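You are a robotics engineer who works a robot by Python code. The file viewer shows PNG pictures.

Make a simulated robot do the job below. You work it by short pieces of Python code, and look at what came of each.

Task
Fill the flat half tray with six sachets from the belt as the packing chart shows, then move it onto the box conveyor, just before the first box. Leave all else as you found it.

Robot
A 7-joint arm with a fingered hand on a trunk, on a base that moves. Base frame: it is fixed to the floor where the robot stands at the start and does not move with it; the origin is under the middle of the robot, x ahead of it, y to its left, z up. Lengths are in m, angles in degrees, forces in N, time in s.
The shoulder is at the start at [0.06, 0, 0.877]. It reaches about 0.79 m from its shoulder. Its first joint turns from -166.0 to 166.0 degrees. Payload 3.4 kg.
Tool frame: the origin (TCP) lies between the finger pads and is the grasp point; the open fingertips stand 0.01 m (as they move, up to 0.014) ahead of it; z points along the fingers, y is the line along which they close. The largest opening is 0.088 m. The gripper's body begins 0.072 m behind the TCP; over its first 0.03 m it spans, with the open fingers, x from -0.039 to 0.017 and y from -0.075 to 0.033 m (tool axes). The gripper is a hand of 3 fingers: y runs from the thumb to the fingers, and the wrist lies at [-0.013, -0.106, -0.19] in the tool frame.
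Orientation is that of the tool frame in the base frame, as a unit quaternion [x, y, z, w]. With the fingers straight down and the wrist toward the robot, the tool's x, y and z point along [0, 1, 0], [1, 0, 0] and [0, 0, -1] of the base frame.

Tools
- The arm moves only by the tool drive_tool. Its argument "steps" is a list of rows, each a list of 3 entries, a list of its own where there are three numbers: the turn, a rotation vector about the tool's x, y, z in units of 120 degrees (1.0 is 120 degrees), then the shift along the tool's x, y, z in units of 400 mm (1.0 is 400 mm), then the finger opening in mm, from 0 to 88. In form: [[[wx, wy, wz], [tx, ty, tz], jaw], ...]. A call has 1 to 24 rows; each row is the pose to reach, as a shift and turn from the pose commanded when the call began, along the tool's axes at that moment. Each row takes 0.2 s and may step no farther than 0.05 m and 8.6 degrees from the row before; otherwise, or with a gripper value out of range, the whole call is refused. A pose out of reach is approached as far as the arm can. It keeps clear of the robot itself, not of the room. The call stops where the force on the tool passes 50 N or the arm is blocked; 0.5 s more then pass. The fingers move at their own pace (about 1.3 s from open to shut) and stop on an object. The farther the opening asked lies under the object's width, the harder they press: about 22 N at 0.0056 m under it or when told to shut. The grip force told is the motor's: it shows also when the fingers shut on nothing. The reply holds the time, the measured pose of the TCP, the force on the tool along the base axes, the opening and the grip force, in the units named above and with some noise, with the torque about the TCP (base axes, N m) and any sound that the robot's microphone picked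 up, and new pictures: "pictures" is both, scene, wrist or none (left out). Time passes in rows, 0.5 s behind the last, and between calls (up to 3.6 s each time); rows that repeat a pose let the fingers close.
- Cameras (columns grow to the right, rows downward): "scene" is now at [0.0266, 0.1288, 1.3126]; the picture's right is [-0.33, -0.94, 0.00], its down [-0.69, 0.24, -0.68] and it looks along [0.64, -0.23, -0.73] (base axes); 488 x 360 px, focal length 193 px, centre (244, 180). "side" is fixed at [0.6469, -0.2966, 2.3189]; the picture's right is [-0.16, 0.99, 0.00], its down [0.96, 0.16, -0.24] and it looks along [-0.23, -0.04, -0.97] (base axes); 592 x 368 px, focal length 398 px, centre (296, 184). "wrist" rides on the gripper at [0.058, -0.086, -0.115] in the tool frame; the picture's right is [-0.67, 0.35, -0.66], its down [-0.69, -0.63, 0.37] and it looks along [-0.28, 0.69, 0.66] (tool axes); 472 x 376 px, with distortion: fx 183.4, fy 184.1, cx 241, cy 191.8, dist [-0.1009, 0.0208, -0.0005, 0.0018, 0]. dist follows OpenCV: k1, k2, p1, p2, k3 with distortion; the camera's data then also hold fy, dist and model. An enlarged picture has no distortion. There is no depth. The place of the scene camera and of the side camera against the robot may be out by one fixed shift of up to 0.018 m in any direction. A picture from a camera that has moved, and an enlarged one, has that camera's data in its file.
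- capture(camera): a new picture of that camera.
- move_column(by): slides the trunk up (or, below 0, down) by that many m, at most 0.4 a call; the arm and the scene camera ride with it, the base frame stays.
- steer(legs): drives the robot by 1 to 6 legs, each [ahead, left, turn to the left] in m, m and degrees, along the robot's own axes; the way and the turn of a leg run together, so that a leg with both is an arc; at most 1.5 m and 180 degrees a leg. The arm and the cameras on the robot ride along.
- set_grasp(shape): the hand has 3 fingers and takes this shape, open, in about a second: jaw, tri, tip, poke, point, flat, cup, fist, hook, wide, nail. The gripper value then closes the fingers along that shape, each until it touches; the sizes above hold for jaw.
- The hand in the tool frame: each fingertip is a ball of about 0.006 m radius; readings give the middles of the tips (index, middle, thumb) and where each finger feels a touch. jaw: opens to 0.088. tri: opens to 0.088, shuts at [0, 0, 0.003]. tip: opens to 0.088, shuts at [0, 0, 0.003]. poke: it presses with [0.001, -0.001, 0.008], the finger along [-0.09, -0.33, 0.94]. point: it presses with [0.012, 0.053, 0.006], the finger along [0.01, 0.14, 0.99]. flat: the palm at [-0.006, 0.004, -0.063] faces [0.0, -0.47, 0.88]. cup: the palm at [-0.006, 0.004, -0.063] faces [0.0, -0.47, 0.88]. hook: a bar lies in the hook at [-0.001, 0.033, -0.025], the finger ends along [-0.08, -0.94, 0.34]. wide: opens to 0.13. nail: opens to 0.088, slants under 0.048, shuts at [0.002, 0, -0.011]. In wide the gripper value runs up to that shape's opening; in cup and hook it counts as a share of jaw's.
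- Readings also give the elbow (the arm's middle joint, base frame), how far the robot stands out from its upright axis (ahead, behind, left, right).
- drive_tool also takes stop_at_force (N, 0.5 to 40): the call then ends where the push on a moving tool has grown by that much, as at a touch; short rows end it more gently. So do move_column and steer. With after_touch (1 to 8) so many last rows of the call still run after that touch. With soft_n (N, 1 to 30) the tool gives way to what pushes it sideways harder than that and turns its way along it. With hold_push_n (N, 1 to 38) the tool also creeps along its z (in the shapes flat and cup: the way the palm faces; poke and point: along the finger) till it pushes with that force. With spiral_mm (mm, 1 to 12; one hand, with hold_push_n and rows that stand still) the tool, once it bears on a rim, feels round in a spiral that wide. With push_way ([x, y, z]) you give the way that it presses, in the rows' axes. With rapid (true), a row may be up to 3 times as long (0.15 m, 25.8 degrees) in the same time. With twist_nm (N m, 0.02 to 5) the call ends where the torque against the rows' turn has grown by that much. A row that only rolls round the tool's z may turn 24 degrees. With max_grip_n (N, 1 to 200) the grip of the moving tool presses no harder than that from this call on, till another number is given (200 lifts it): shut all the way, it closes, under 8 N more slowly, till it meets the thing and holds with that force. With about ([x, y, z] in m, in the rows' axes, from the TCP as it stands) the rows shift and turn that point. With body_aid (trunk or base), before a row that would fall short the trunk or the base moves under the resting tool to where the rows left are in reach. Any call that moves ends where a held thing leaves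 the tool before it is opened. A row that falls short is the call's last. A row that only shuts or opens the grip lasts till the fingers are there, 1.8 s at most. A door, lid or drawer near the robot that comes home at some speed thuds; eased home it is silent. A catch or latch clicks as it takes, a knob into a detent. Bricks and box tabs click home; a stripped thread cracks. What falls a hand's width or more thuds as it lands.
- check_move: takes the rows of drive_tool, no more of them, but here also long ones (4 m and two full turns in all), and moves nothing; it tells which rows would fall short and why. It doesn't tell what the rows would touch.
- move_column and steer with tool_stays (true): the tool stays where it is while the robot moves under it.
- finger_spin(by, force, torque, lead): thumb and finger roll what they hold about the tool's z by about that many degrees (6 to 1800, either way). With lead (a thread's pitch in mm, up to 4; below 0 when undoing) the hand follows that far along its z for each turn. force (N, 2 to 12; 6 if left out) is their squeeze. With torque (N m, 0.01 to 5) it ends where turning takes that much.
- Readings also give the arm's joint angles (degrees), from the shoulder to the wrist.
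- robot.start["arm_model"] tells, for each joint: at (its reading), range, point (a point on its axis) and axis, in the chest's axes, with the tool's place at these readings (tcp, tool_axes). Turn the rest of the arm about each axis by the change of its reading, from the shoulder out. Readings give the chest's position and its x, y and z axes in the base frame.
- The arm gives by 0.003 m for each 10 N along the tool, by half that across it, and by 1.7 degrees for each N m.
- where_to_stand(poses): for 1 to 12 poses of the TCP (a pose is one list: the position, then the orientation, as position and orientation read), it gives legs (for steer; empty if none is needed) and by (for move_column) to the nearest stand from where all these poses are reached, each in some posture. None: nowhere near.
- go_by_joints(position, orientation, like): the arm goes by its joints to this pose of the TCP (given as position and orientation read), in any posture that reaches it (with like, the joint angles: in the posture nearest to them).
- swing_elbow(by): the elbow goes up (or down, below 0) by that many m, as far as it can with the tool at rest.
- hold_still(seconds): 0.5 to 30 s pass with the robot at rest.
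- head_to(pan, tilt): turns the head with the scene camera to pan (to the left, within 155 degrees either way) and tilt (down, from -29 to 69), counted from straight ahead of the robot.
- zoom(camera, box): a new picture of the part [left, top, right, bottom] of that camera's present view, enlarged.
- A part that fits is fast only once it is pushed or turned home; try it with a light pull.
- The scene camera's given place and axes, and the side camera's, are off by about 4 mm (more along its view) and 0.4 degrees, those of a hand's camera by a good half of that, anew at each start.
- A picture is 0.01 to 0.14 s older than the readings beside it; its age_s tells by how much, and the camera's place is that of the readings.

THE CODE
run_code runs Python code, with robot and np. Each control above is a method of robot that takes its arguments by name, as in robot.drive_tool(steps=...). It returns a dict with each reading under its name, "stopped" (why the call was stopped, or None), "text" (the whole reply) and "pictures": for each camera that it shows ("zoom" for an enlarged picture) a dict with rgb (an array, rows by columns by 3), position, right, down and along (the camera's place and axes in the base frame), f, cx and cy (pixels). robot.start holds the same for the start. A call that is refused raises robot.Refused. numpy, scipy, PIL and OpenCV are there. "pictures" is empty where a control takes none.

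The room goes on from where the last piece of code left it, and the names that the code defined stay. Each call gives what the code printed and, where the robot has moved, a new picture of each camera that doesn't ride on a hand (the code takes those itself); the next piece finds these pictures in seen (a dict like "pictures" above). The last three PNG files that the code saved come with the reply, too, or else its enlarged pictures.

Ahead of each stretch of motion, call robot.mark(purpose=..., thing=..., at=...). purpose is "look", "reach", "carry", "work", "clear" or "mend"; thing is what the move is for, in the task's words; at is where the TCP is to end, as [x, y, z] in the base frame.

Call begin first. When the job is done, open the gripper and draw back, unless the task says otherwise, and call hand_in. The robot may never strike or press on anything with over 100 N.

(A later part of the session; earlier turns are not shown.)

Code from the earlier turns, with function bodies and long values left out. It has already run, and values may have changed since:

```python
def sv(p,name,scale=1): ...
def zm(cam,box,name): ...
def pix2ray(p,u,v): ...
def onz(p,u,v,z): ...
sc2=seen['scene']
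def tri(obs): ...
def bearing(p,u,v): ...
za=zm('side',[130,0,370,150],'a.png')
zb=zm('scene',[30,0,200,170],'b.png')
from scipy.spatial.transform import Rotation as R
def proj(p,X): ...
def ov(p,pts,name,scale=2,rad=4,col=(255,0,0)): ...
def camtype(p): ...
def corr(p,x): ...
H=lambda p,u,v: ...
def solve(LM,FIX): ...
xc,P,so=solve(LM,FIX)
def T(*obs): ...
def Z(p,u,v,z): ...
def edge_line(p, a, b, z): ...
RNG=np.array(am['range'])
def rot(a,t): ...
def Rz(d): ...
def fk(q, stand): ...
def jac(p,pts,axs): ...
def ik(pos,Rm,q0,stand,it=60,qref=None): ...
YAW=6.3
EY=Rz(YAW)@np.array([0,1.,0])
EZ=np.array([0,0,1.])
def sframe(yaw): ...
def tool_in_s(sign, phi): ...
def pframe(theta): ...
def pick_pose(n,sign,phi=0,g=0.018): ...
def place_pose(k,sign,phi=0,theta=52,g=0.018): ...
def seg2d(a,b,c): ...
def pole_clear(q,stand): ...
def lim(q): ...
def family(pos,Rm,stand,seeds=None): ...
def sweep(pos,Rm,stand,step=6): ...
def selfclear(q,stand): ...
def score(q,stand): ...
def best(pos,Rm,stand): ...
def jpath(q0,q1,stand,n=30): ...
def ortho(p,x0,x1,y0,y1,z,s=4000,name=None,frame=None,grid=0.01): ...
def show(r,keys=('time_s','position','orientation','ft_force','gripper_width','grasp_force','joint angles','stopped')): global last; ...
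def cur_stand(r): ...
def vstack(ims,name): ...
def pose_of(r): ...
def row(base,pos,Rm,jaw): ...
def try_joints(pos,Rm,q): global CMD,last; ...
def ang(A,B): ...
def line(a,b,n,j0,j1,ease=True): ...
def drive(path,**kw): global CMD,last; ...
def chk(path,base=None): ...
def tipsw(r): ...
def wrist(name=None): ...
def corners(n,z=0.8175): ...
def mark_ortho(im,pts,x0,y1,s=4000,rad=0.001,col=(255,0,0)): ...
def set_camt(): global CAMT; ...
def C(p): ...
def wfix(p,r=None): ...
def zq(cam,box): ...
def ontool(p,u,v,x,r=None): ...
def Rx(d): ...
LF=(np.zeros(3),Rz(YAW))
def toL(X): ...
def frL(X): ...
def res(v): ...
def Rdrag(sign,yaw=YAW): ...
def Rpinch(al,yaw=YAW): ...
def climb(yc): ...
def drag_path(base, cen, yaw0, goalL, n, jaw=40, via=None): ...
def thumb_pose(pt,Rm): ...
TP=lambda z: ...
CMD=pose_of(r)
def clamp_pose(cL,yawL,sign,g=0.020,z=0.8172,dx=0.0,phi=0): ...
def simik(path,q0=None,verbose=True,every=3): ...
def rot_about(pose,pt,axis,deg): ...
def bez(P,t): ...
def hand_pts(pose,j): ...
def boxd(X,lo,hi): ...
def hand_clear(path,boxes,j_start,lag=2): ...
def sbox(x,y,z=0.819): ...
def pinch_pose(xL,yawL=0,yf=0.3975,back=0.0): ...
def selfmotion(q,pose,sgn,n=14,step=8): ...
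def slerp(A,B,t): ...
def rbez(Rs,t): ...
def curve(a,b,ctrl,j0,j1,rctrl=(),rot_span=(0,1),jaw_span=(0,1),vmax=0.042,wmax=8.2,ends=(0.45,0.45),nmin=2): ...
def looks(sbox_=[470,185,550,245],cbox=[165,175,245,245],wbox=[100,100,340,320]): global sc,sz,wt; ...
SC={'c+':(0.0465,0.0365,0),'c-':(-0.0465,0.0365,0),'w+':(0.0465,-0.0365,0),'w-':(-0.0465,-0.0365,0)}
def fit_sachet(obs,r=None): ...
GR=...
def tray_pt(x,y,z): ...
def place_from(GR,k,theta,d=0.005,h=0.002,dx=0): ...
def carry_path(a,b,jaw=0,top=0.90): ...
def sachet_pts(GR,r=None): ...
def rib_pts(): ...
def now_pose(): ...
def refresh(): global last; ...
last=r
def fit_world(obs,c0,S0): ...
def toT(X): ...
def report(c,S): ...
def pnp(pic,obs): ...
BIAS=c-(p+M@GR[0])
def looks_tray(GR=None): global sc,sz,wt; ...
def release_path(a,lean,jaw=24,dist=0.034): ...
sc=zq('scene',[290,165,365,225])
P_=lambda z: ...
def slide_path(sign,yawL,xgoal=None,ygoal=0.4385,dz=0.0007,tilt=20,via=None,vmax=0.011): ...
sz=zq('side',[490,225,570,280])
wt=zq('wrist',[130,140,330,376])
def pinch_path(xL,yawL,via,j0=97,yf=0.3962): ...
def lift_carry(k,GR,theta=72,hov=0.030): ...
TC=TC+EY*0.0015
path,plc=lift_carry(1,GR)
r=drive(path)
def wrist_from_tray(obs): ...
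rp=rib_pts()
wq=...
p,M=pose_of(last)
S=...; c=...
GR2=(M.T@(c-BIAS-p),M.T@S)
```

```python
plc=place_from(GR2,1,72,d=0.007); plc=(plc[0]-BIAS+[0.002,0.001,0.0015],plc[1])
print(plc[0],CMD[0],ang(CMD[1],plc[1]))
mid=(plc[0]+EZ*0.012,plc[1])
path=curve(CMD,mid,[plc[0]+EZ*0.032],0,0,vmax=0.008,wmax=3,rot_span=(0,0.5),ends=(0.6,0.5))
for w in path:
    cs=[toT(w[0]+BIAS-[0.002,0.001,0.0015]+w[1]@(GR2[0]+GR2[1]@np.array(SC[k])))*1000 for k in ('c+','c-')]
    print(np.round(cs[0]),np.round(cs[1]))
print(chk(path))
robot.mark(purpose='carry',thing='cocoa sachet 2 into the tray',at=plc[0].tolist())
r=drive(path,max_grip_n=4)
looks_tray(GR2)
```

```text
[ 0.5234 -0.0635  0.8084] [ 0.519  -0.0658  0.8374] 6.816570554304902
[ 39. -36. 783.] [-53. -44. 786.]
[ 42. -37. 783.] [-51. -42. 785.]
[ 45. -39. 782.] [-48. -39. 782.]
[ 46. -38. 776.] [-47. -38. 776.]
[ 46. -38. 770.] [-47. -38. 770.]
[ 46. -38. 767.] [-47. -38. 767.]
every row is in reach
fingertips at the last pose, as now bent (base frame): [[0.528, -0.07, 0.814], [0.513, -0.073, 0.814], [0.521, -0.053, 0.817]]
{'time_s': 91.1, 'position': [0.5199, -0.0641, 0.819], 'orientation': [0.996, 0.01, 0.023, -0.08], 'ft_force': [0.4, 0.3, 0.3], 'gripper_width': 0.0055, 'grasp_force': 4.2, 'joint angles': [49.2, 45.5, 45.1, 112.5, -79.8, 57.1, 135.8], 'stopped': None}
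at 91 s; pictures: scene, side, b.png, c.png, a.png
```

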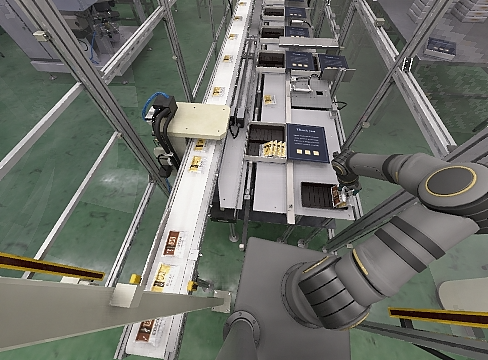

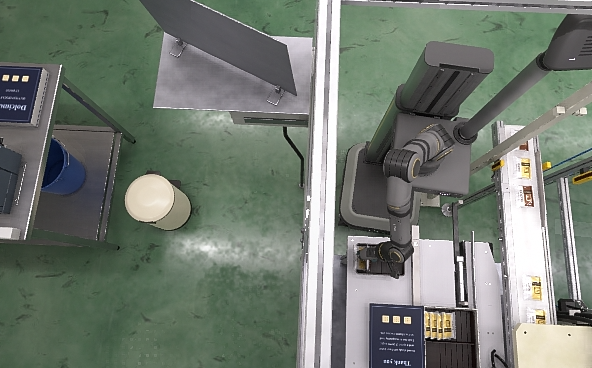

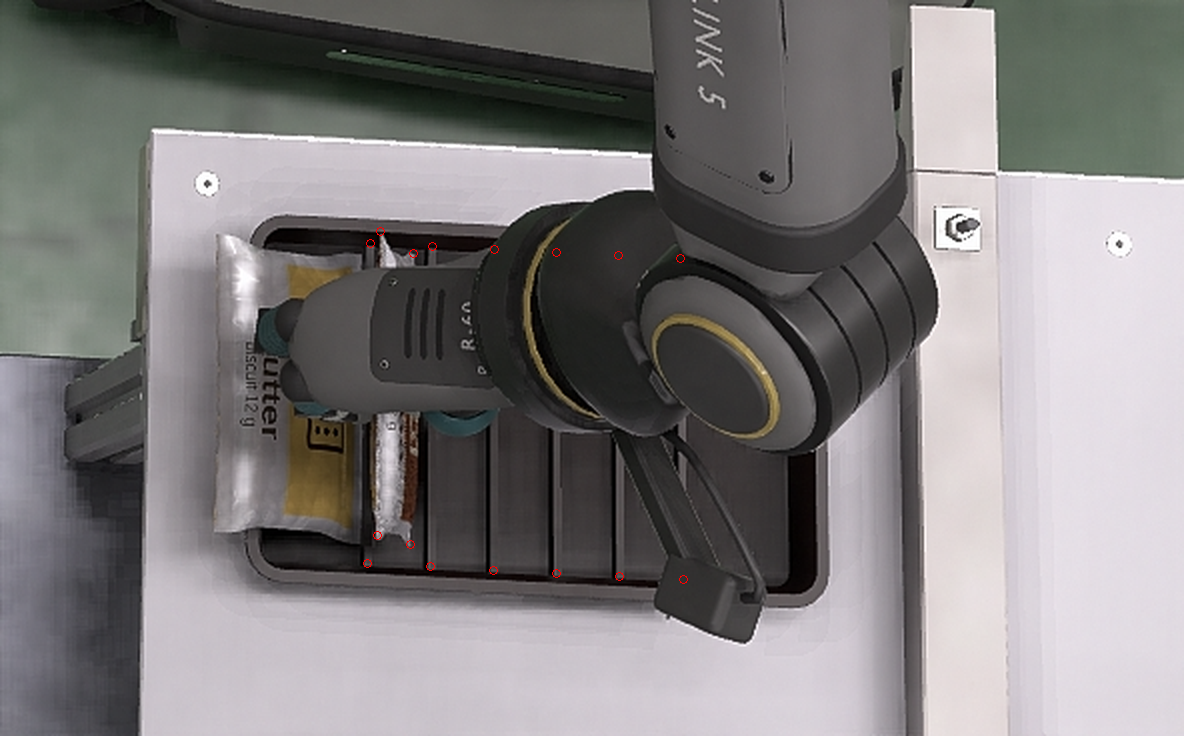

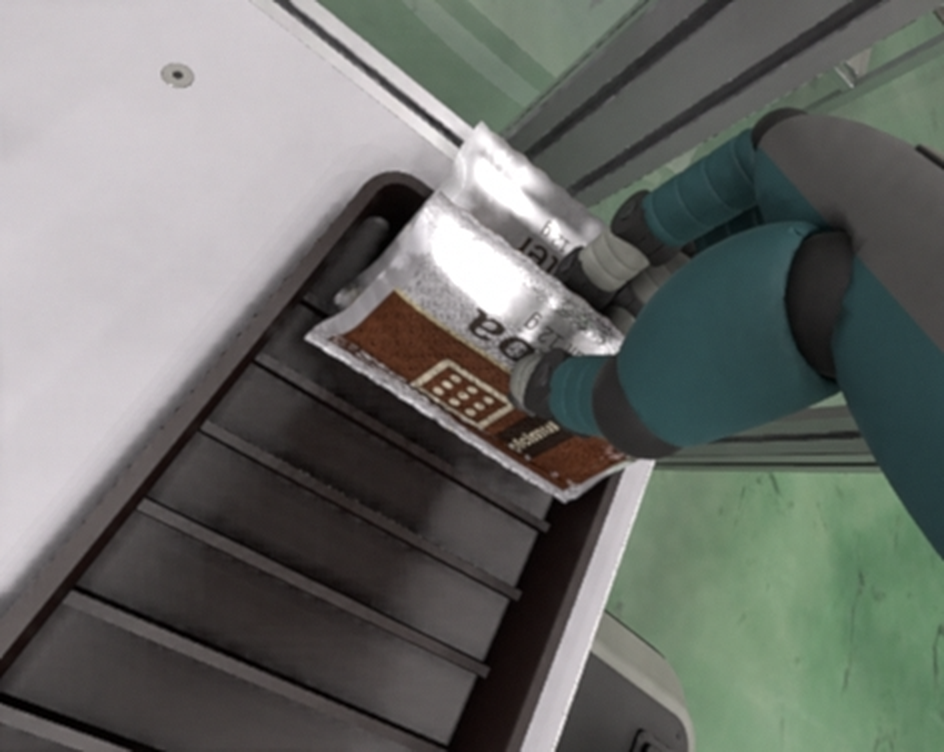

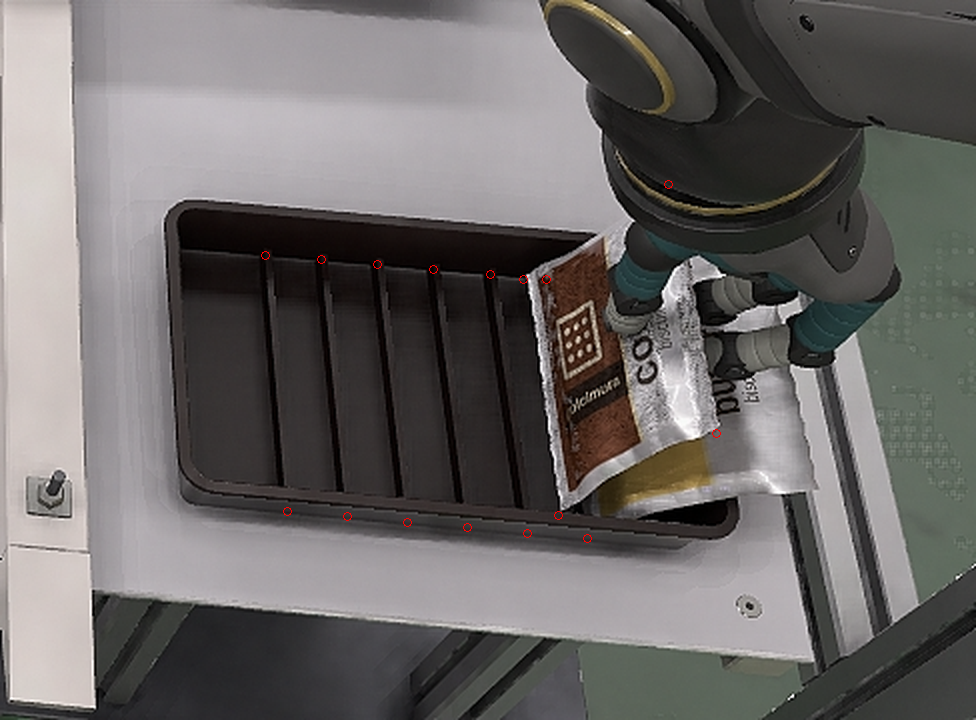

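```python
path=line(CMD,plc,3,0,0)
r=drive(path,max_grip_n=4)
print([ (toT(x+BIAS)*1000).round(1) for x in sachet_pts(GR2)])
rp=release_path(CMD,66,24)
robot.mark(purpose='clear',thing='cocoa sachet 2',at=rp[-1][0].tolist())
r=drive(rp)
looks_tray()
```

```text
{'time_s': 92.2, 'position': [0.5202, -0.0639, 0.8074], 'orientation': [0.997, 0.01, 0.023, -0.079], 'ft_force': [0.4, 0.4, -0.5], 'gripper_width': 0.0055, 'grasp_force': 3.8, 'joint angles': [47.9, 47.3, 43.5, 112.1, -81.6, 56.4, 137.5], 'stopped': None}
[array([ 45.4, -37.9, 755.5]), array([-47.6, -37.5, 755.5]), array([ 45.4, -60.3, 824.9]), array([-47.6, -59.9, 825. ])]
{'time_s': 94.6, 'position': [0.522, -0.0759, 0.8375], 'orientation': [0.996, 0.01, 0.023, -0.08], 'ft_force': [-0.3, -0.2, 0.1], 'gripper_width': 0.0229, 'grasp_force': 0.1, 'joint angles': [51.1, 42.6, 45.8, 112.1, -76.8, 56.7, 131.6], 'stopped': None}
at 95 s; pictures: scene, side, b.png, c.png, a.png
```

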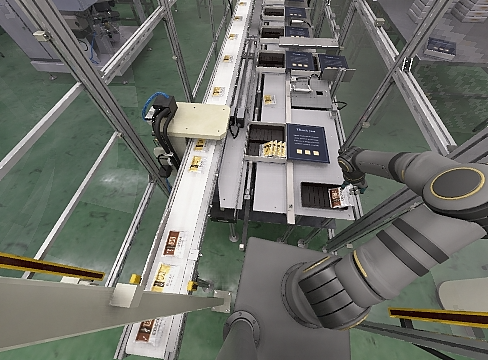

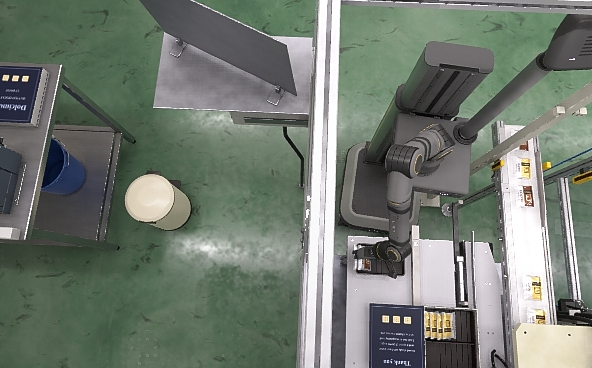

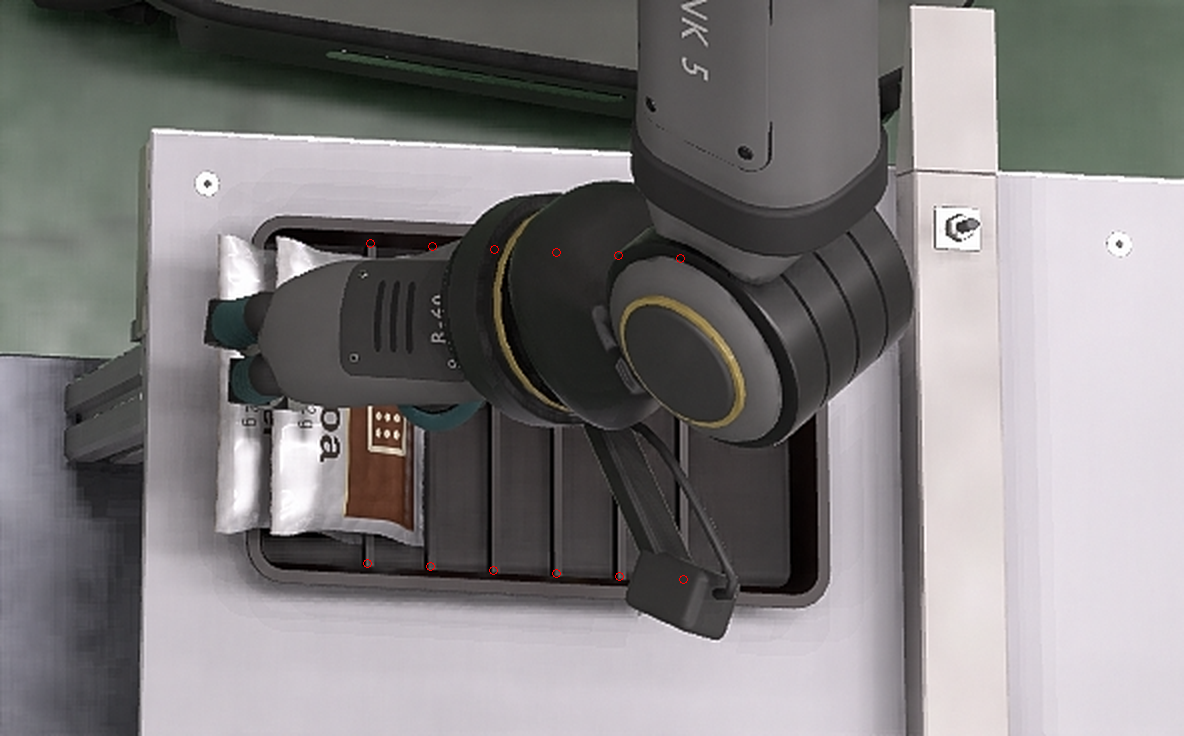

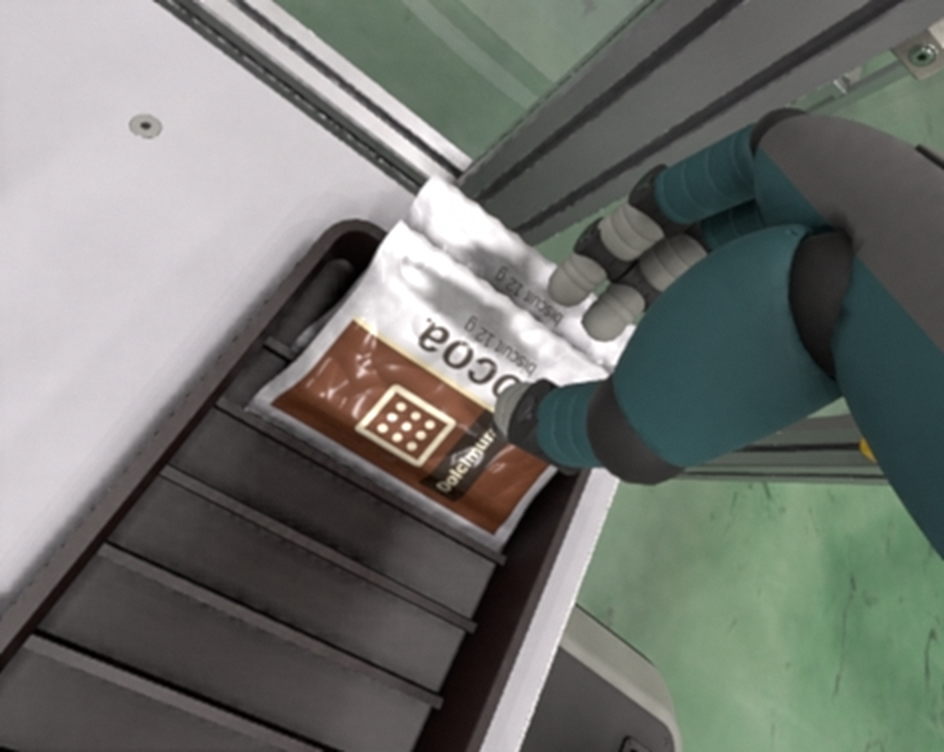

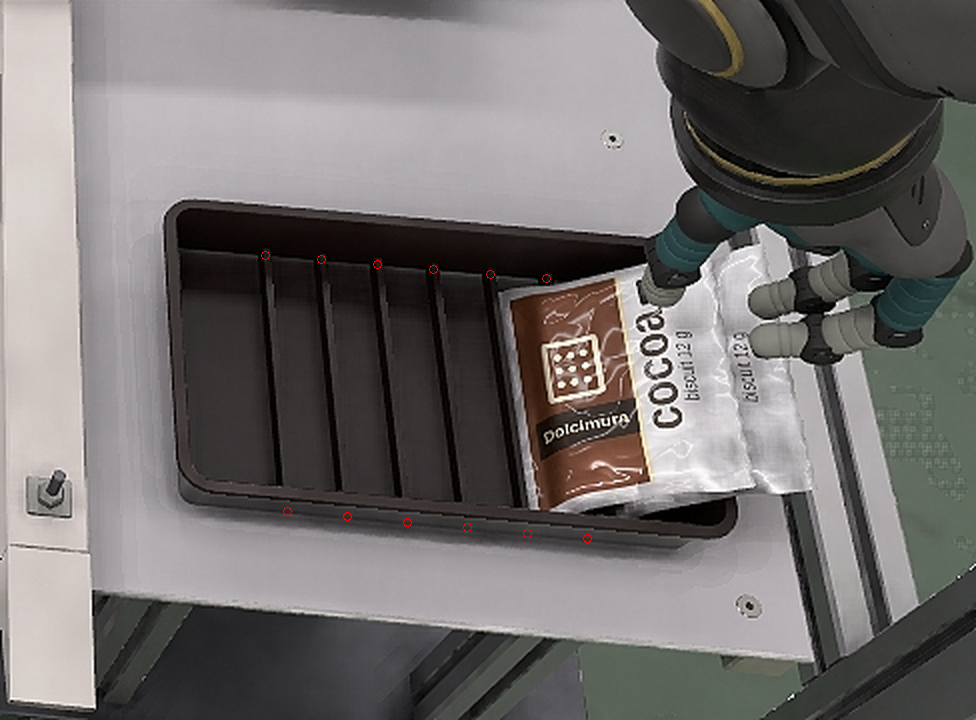

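```python
s1=zq('side',[495,262,575,332]); 
i1=ortho(s1,0.50,0.74,0.385,0.56,0.819,s=5000,frame=LF,grid=0.005,name='a.png')
s2=zq('side',[480,115,570,215])
i2=ortho(s2,-0.06,0.32,0.36,0.57,0.819,s=4000,frame=LF,grid=0.005,name='b.png')
s3=zq('side',[405,295,485,355]); sv(s3,'c.png',2)
```

```text
at 95 s; pictures: a.png, b.png, c.png
```

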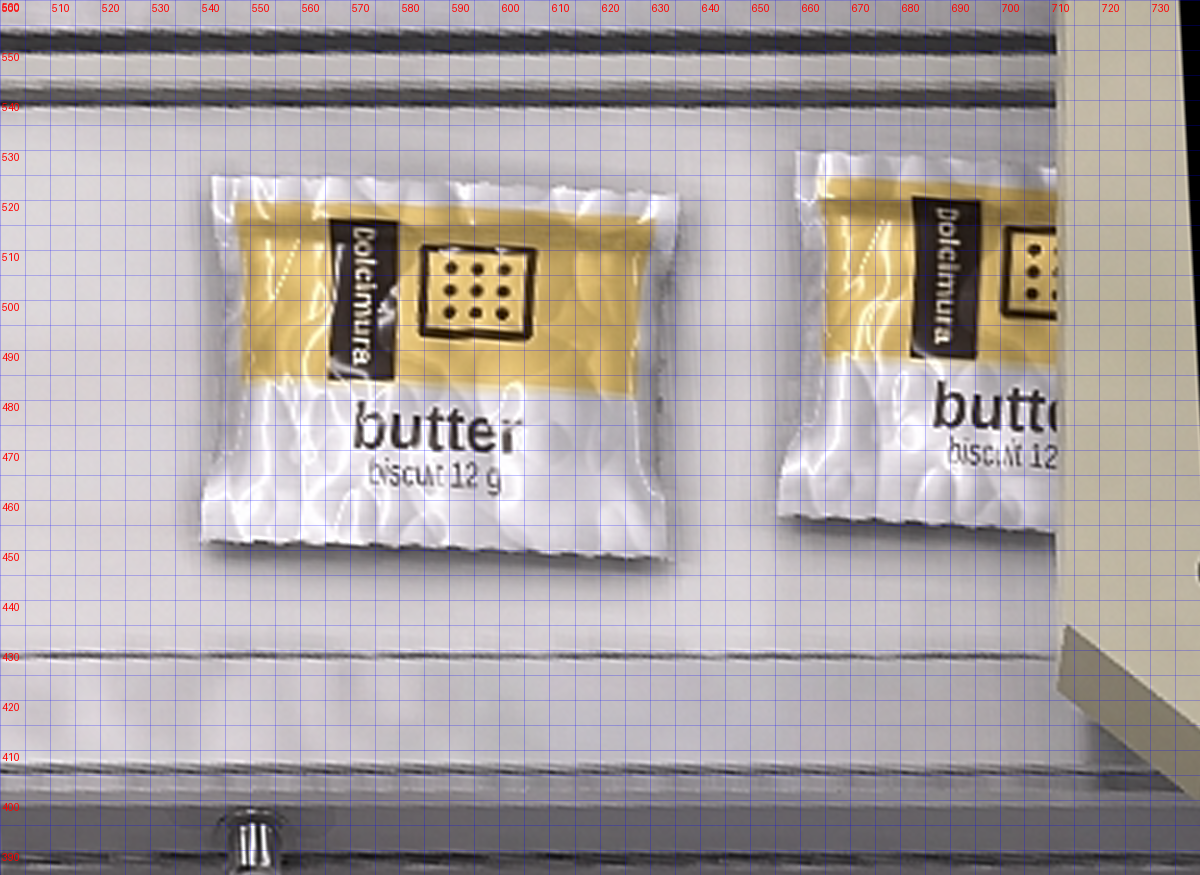

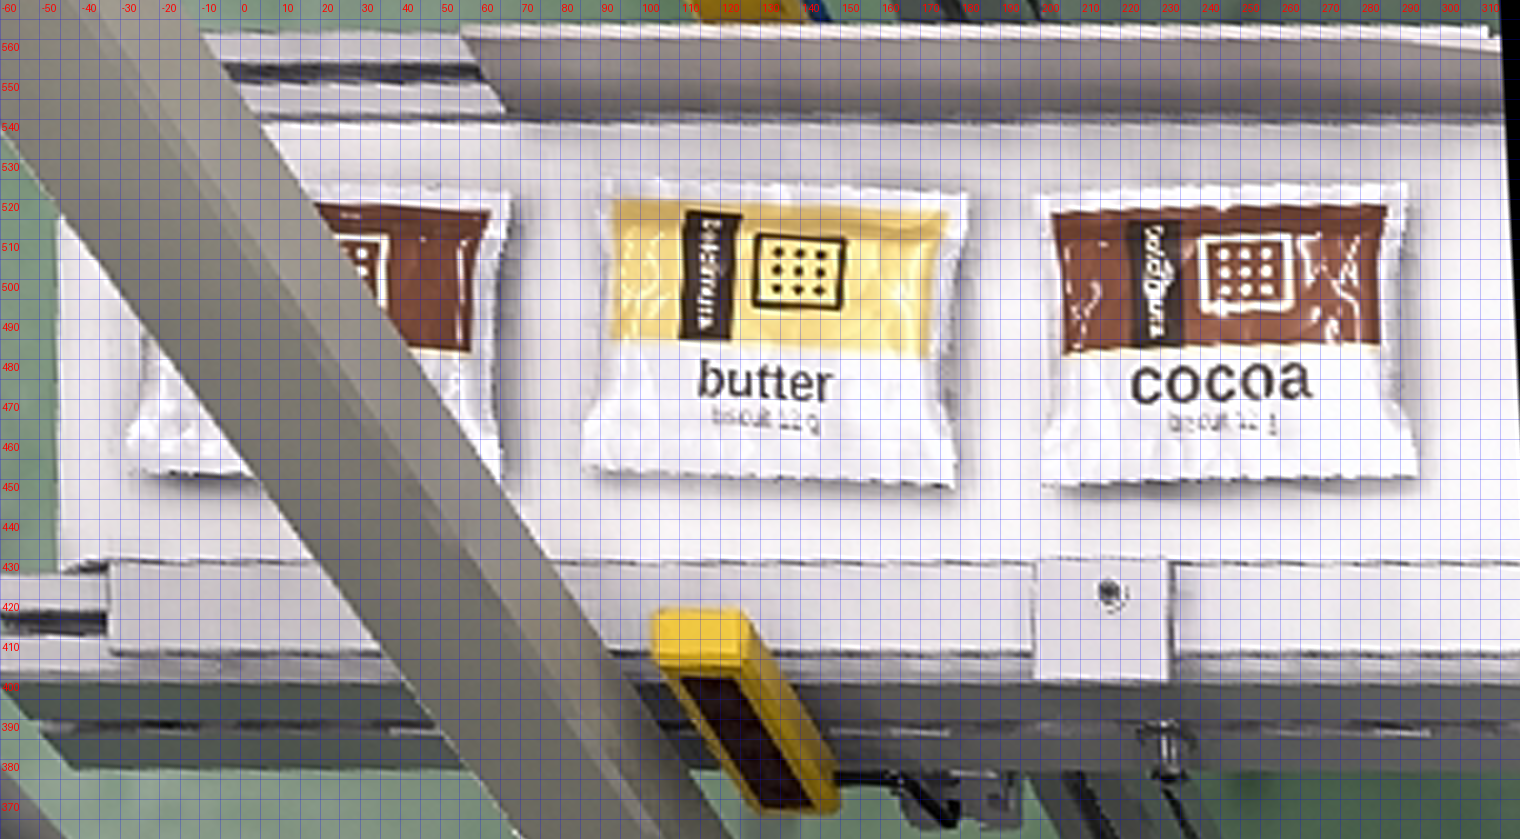

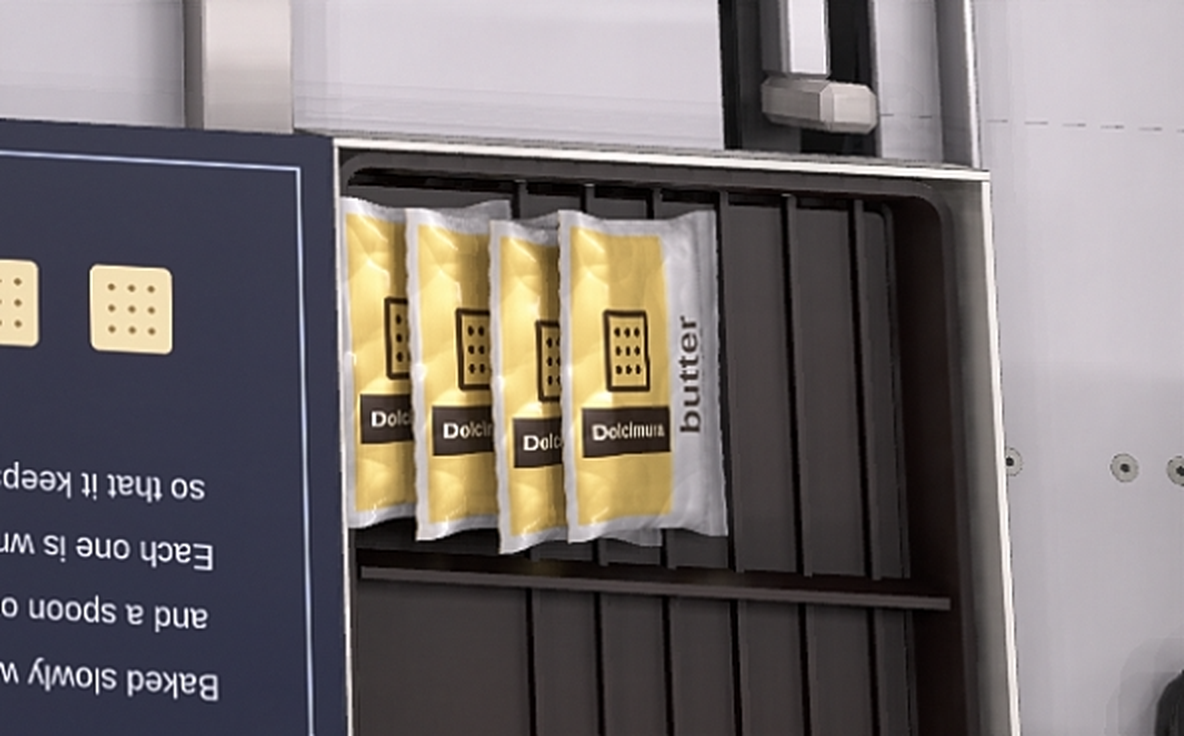

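```python
import time,os,glob
print([(f,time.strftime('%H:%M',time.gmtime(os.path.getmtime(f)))) for f in glob.glob('*.png')],os.getcwd())
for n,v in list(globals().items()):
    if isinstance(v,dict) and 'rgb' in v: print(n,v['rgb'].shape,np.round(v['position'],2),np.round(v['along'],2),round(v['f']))
w=wrist('a.png')
```

```text
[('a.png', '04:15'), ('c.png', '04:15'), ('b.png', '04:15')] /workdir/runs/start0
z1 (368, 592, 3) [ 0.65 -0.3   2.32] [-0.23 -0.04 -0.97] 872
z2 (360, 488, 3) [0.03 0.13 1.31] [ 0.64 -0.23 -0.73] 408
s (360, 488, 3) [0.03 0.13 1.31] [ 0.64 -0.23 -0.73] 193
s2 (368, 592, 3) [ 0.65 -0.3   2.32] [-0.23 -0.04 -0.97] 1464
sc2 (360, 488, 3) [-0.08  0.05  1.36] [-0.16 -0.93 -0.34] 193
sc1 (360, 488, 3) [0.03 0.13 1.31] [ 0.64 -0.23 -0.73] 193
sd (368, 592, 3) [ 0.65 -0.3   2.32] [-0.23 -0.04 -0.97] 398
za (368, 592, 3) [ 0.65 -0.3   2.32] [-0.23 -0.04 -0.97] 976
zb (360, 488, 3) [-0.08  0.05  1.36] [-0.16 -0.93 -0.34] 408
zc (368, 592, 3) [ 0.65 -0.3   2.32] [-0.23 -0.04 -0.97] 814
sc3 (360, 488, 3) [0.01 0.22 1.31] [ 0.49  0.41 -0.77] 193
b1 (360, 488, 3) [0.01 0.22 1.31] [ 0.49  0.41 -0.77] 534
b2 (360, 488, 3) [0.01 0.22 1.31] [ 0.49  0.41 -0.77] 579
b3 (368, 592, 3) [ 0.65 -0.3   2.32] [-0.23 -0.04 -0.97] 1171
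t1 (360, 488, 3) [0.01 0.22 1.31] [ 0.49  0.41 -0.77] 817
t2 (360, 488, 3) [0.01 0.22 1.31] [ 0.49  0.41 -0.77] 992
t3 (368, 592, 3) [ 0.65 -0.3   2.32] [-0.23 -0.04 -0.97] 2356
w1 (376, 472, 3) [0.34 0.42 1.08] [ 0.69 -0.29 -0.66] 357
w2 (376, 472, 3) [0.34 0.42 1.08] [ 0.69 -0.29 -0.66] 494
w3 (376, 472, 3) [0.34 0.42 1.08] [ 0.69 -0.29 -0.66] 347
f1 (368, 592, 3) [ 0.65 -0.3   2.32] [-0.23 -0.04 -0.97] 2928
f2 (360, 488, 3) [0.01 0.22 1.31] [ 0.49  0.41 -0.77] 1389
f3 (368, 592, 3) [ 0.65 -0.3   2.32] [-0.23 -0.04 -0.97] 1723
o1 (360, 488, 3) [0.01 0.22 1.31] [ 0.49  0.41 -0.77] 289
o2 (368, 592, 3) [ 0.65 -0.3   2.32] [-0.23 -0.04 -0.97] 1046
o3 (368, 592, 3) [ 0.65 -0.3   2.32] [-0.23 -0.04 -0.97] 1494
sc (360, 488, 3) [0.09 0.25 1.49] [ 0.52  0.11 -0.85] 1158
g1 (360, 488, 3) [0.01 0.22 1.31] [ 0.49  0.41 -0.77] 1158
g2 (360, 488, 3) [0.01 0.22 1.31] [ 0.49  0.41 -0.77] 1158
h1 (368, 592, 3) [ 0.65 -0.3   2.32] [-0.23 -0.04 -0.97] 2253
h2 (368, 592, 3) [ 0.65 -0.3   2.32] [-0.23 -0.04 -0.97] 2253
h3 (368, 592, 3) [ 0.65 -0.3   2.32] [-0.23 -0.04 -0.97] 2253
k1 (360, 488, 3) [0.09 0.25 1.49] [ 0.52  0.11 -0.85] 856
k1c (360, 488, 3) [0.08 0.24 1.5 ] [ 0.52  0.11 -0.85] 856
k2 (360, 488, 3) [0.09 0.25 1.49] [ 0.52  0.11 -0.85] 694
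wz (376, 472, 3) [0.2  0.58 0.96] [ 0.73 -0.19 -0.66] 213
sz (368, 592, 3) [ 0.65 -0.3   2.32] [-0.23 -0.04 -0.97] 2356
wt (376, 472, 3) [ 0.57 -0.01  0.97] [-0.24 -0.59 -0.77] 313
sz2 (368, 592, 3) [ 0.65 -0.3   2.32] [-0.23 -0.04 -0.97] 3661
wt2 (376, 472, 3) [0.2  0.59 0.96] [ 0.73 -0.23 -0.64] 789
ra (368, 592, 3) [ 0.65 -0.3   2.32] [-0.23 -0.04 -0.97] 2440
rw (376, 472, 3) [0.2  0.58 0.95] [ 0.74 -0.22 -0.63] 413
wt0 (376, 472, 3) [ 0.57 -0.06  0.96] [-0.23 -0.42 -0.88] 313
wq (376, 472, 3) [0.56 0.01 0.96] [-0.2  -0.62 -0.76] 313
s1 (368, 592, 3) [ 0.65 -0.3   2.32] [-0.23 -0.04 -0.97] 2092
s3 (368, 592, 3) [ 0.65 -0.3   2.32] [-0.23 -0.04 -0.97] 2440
at 95 s; pictures: a.png
```

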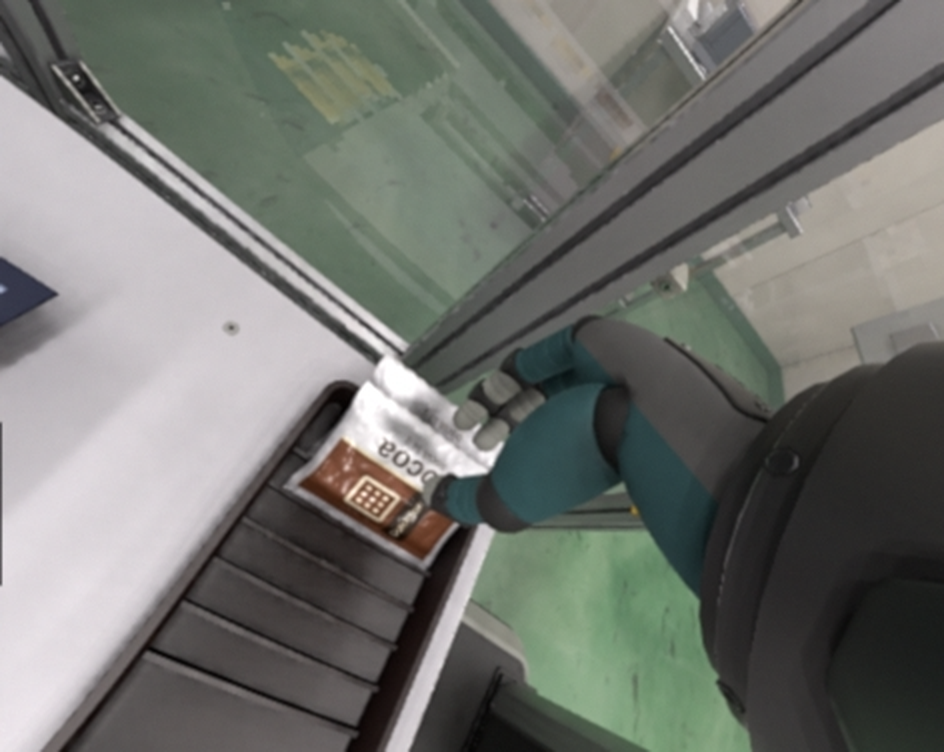

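```python
sv(zb,'a.png',3); sv(sc2,'b.png',2); sv(za,'c.png',2)
```

```text
at 95 s; pictures: a.png, b.png, c.png
```

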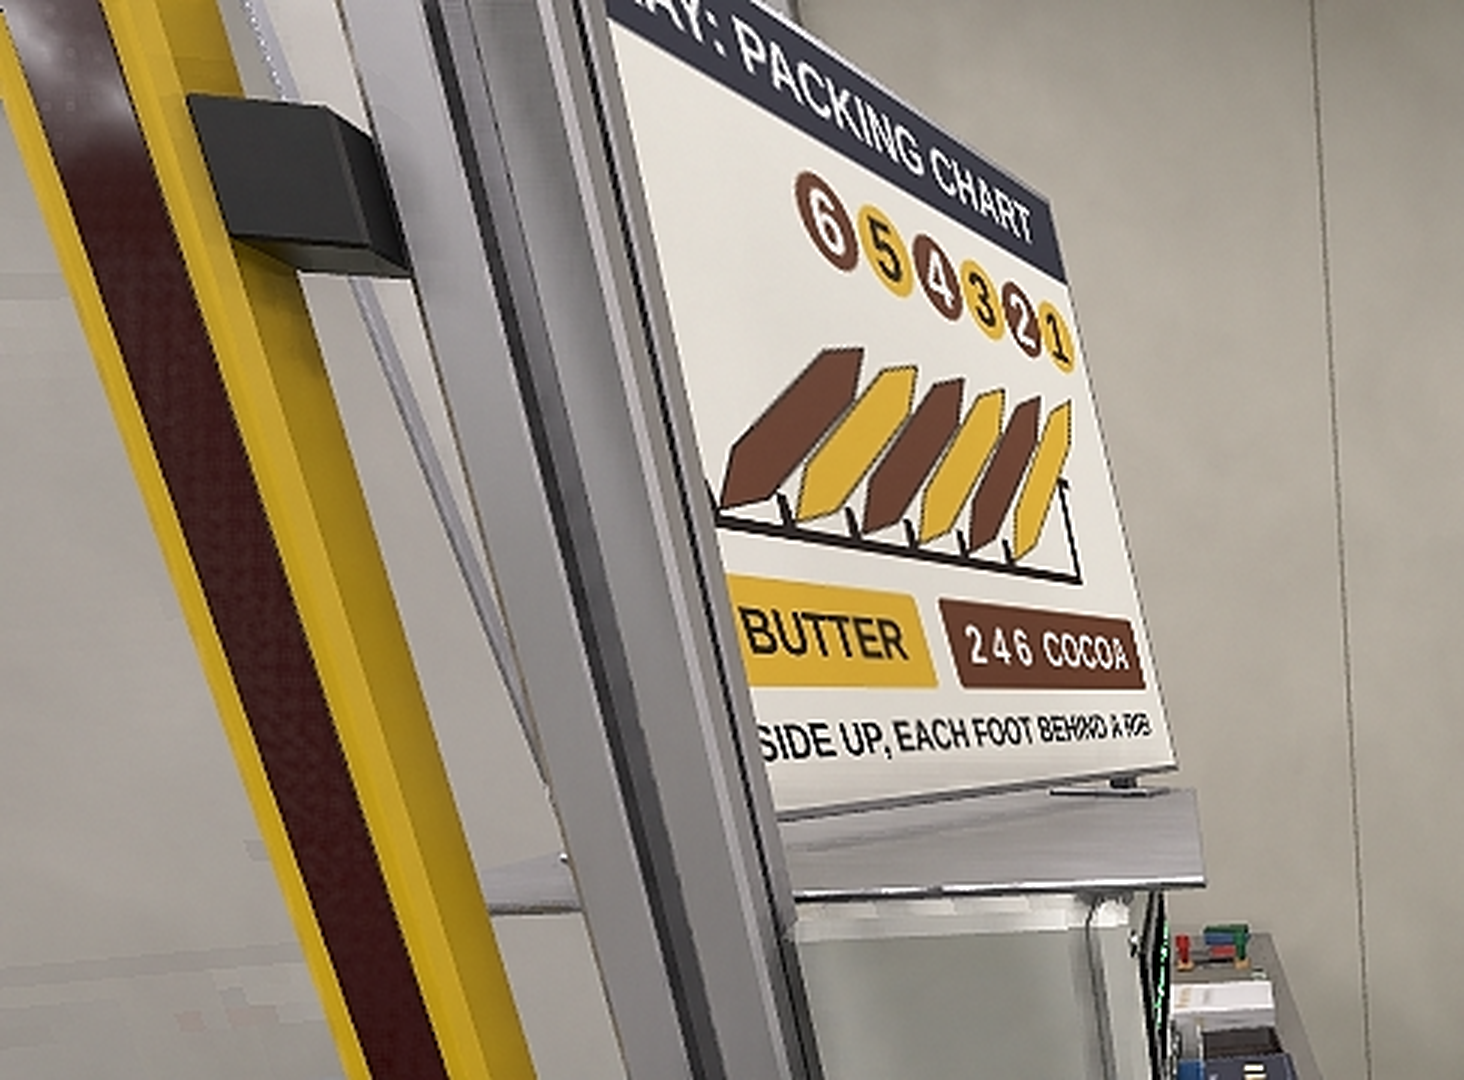

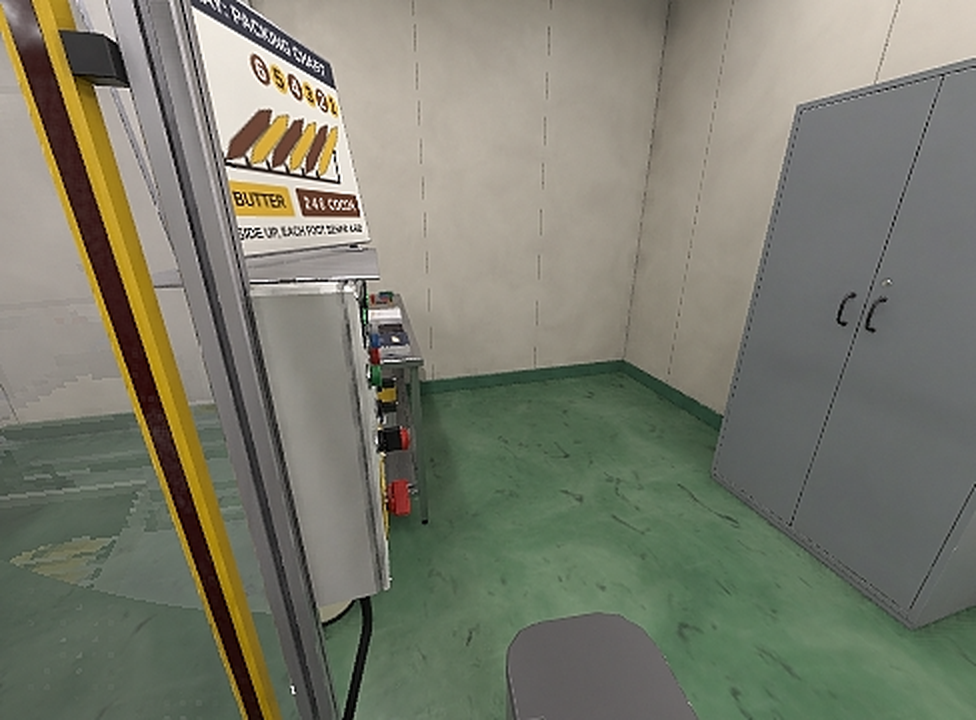

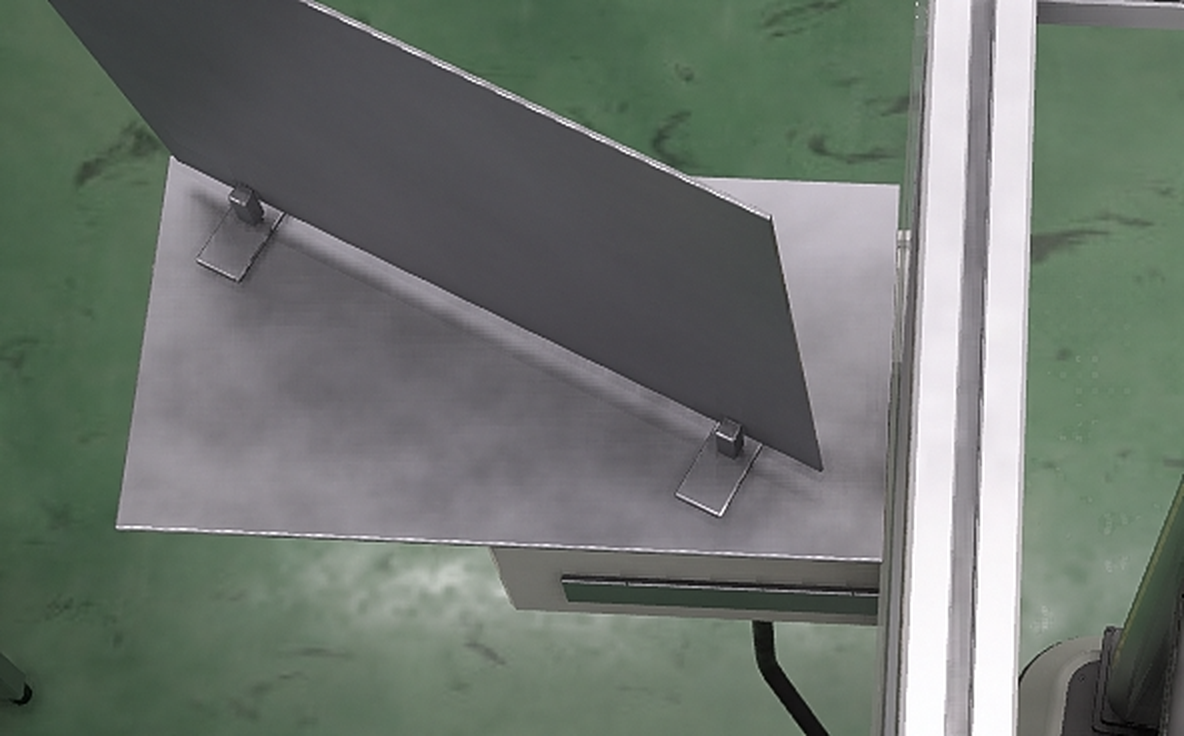

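```python
def sim_cycle(cL,yawL,sign,xgoal,k,via=None,rv=None,q0=None,phi=1,verbose=True,slide_via=None,a=None,rc=()):
    global CMD
    keep=CMD; out={}
    try:
        pos,Rm=clamp_pose(cL,yawL,sign,phi=phi); hov=(np.r_[pos[:2],0.840],Rm); a=a or CMD
        tr=curve(a,hov,[a[0]+[0,0,0.11],hov[0]+[0,-0.02,0.10]],24,99,rctrl=rc,jaw_span=(0.05,0.5),vmax=0.046,ends=(0.5,0.25))
        qs=simik(tr+[(pos,Rm,80)],q0=q0,verbose=False); out['travel']=qs
        CMD=(pos,Rm); pull,fl=slide_path(sign,yawL,xgoal=xgoal,via=slide_via)
        qs=simik(pull+fl,q0=qs[-1],verbose=False); out['slide']=qs
        CMD=fl[-1][:2]; xL=cL[0] if xgoal is None else xgoal
        pp=pinch_path(xL,0,rv or [Rpinch(60,YAW+35)]); qs=simik(pp,q0=qs[-1],verbose=False); out['pinch']=qs
        CMD=pp[-1][:2]; lc,plc_=lift_carry(k,GR); qs=simik(lc,q0=qs[-1],verbose=False); out['carry']=qs
        st_=cur_stand(last)
        for (n,qs),pth in zip(out.items(),(tr+[(pos,Rm,80)],pull+fl,pp,lc)):
            qs=np.array(qs); err=max(np.linalg.norm(fk(q,st_)[0]-w[0])+np.radians(ang(fk(q,st_)[1],w[1]))*0.2 for q,w in zip(qs,pth))
            if verbose: print(n,len(qs),'end',qs[-1].round(0),'lim %.0f'%min(lim(q).min() for q in qs),'err %.4f'%err,'pole %.3f'%min(pole_clear(q,st_) for q in qs),'self %.3f'%min(selfclear(q,st_) for q in qs),'dq %.0f'%np.abs(np.diff(qs,axis=0)).max())
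    finally: CMD=keep
    return out
print(RNG)
o=sim_cycle((0.5879,0.4865),-2.2,1,None,2)
o=sim_cycle((0.5879,0.4865),-2.2,1,0.47,2,slide_via=[(0.50,0.50)])
```

```text
[[-164.  164.]
 [ -84.  118.]
 [-147.  147.]
 [   2.  147.]
 [-164.  164.]
 [-115.  115.]
 [-172.  172.]]
travel 19 end [-41.  84.  53.  39. -96.  61.  79.] lim 25 err 0.0000 pole 0.195 self 0.100 dq 14
slide 14 end [ -10.   65.   54.   87. -112.   40.  113.] lim 35 err 0.0000 pole 0.202 self 0.090 dq 9
pinch 21 end [  6.  82.  68.  75. -58.  48. 140.] lim 32 err 0.0000 pole 0.251 self 0.085 dq 7
carry 18 end [ 54.  47.  55. 114. -82.  64. 131.] lim 29 err 0.0000 pole 0.251 self 0.088 dq 5
travel 19 end [-41.  84.  53.  39. -96.  61.  79.] lim 25 err 0.0000 pole 0.195 self 0.100 dq 14
slide 21 end [ -12.   56.   56.  111. -120.   50.  136.] lim 33 err 0.0000 pole 0.191 self 0.090 dq 10
pinch 21 end [ 12.  70.  64. 108. -69.  33. 166.] lim 6 err 0.0000 pole 0.198 self 0.085 dq 8
carry 18 end [ 56.  49.  57. 114. -84.  66. 131.] lim 7 err 0.0000 pole 0.251 self 0.088 dq 6
at 95 s; pictures: none, as the robot has not moved
```

```python
cL=(0.5879,0.4865); yawL=-2.2
B4=[((0.6575,0.457,0.8106),(0.75,0.53,0.8195)),((0.665,0.462,0.8106),(0.75,0.525,0.8235))]
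BOLT=[((0.543,0.388,0.790),(0.556,0.404,0.807))]
keep=CMD
pos,Rm=clamp_pose(cL,yawL,1,phi=1,dx=-0.001)
desc=[(np.r_[pos[:2],z],Rm,103) for z in (0.836,0.829,0.823,0.8195,0.818)]
print('desc B4',hand_clear(desc,B4,103))
CMD=(pos,Rm)
for xg in (0.584,0.588):
    CMD=(pos,Rm); pull,fl=slide_path(1,yawL,xgoal=xg)
    print(xg,'slide B4',hand_clear([(w[0],w[1],max(w[2],88)) for w in pull+fl],B4,88))
    CMD=fl[-1][:2]; pp=pinch_path(xg+0.001,0,[Rpinch(60,YAW+35)])
    print('pinch bolt',hand_clear(pp,BOLT,97))
CMD=keep
b=zq('scene',[185,140,235,190]); sv(b,'a.png',2)
```

```text
desc B4 [13  8  5  2  0]
0.584 slide B4 [ 4  5  5  6  6  8  8  9 10 12 14 11 17 28]
pinch bolt [47 50 53 56 56 53 51 50 49 47 46 43 38 33 25 21 16 14 14 11 11]
0.588 slide B4 [ 4  4  4  4  4  5  5  6  7  9 11  9 14 26]
pinch bolt [46 50 54 57 58 56 54 52 51 50 48 45 40 35 28 24 20 18 18 15 15]
at 95 s; pictures: a.png
```

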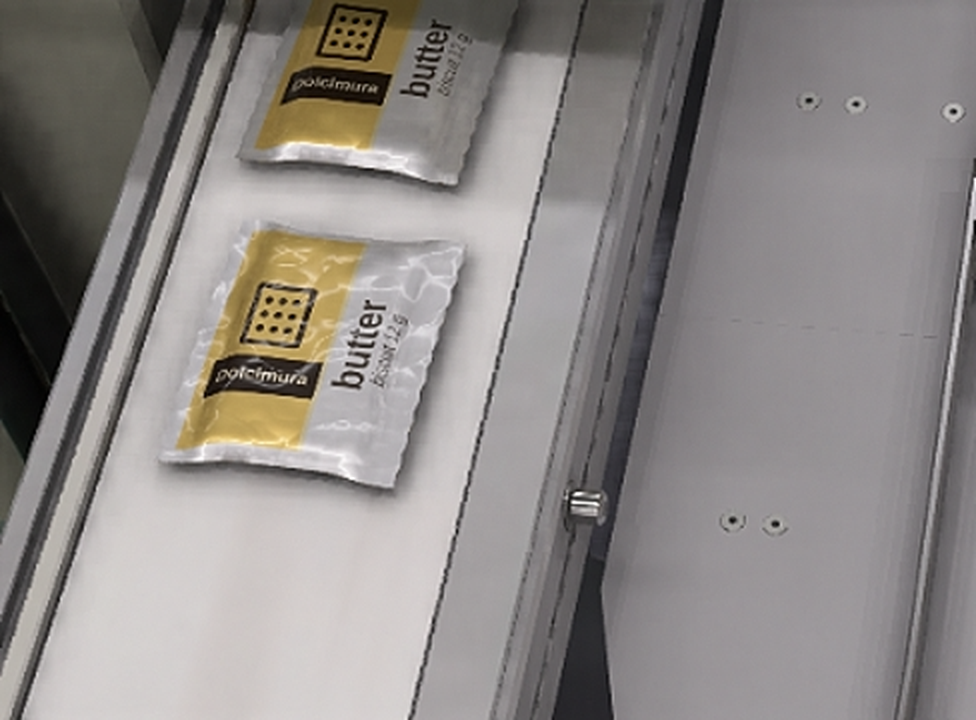

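```python
pos,Rm=clamp_pose(cL,yawL,1,phi=1,dx=-0.0015); hov=(np.r_[pos[:2],0.840],Rm); a=CMD
tr=curve(a,hov,[a[0]+[0,0,0.11],hov[0]+[0,-0.02,0.10]],24,99,jaw_span=(0.05,0.5),vmax=0.046,ends=(0.5,0.25))
print(len(tr),chk(tr)); print(np.array([w[0] for w in tr]).round(3))
robot.mark(purpose='reach',thing='butter sachet 3 on the belt',at=pos.tolist())
r=drive(tr)
print('cmd',CMD[0],'tips L',[ (toL(t)*1000).round(1) for t in tipsw(r)])
sz=zq('side',[495,255,575,325]); ov(C(sz),tipsw(r),'b.png')
wt=zq('wrist',[100,100,340,320]); ov(wt,list(tipsw(r))+[np.r_[t[:2],0.818] for t in tipsw(r)],'c.png')
sc=zq('scene',[175,125,245,185]); ov(C(sc),list(tipsw(r))+[np.r_[t[:2],0.818] for t in tipsw(r)],'a.png')
```

```text
18 every row is in reach
fingertips at the last pose, as now bent (base frame): [[0.544, 0.579, 0.835], [0.546, 0.566, 0.835], [0.508, 0.569, 0.834]]
[[ 0.525 -0.072  0.856]
 [ 0.525 -0.049  0.876]
 [ 0.525 -0.008  0.892]
 [ 0.525  0.034  0.903]
 [ 0.525  0.077  0.91 ]
 [ 0.526  0.121  0.914]
 [ 0.526  0.165  0.917]
 [ 0.526  0.209  0.918]
 [ 0.526  0.252  0.918]
 [ 0.526  0.296  0.917]
 [ 0.526  0.34   0.914]
 [ 0.527  0.383  0.91 ]
 [ 0.527  0.427  0.904]
 [ 0.527  0.47   0.896]
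 [ 0.527  0.512  0.884]
 [ 0.527  0.552  0.866]
 [ 0.527  0.569  0.848]
 [ 0.527  0.572  0.84 ]]
{'time_s': 99.4, 'position': [0.5277, 0.5728, 0.8366], 'orientation': [0.65, 0.76, 0.001, 0.011], 'ft_force': [0.9, -1.1, 0.0], 'gripper_width': 0.1009, 'grasp_force': 0.0, 'joint angles': [-40.2, 79.6, 51.3, 42.9, -92.6, 62.3, 80.0], 'stopped': None}
cmd [0.5273 0.5724 0.84  ] tips L [array([642.2, 519. , 838.8]), array([642.6, 503.7, 837.6]), array([531.7, 509.3, 838.1])]
at 99 s; pictures: scene, side, b.png, c.png, a.png
```

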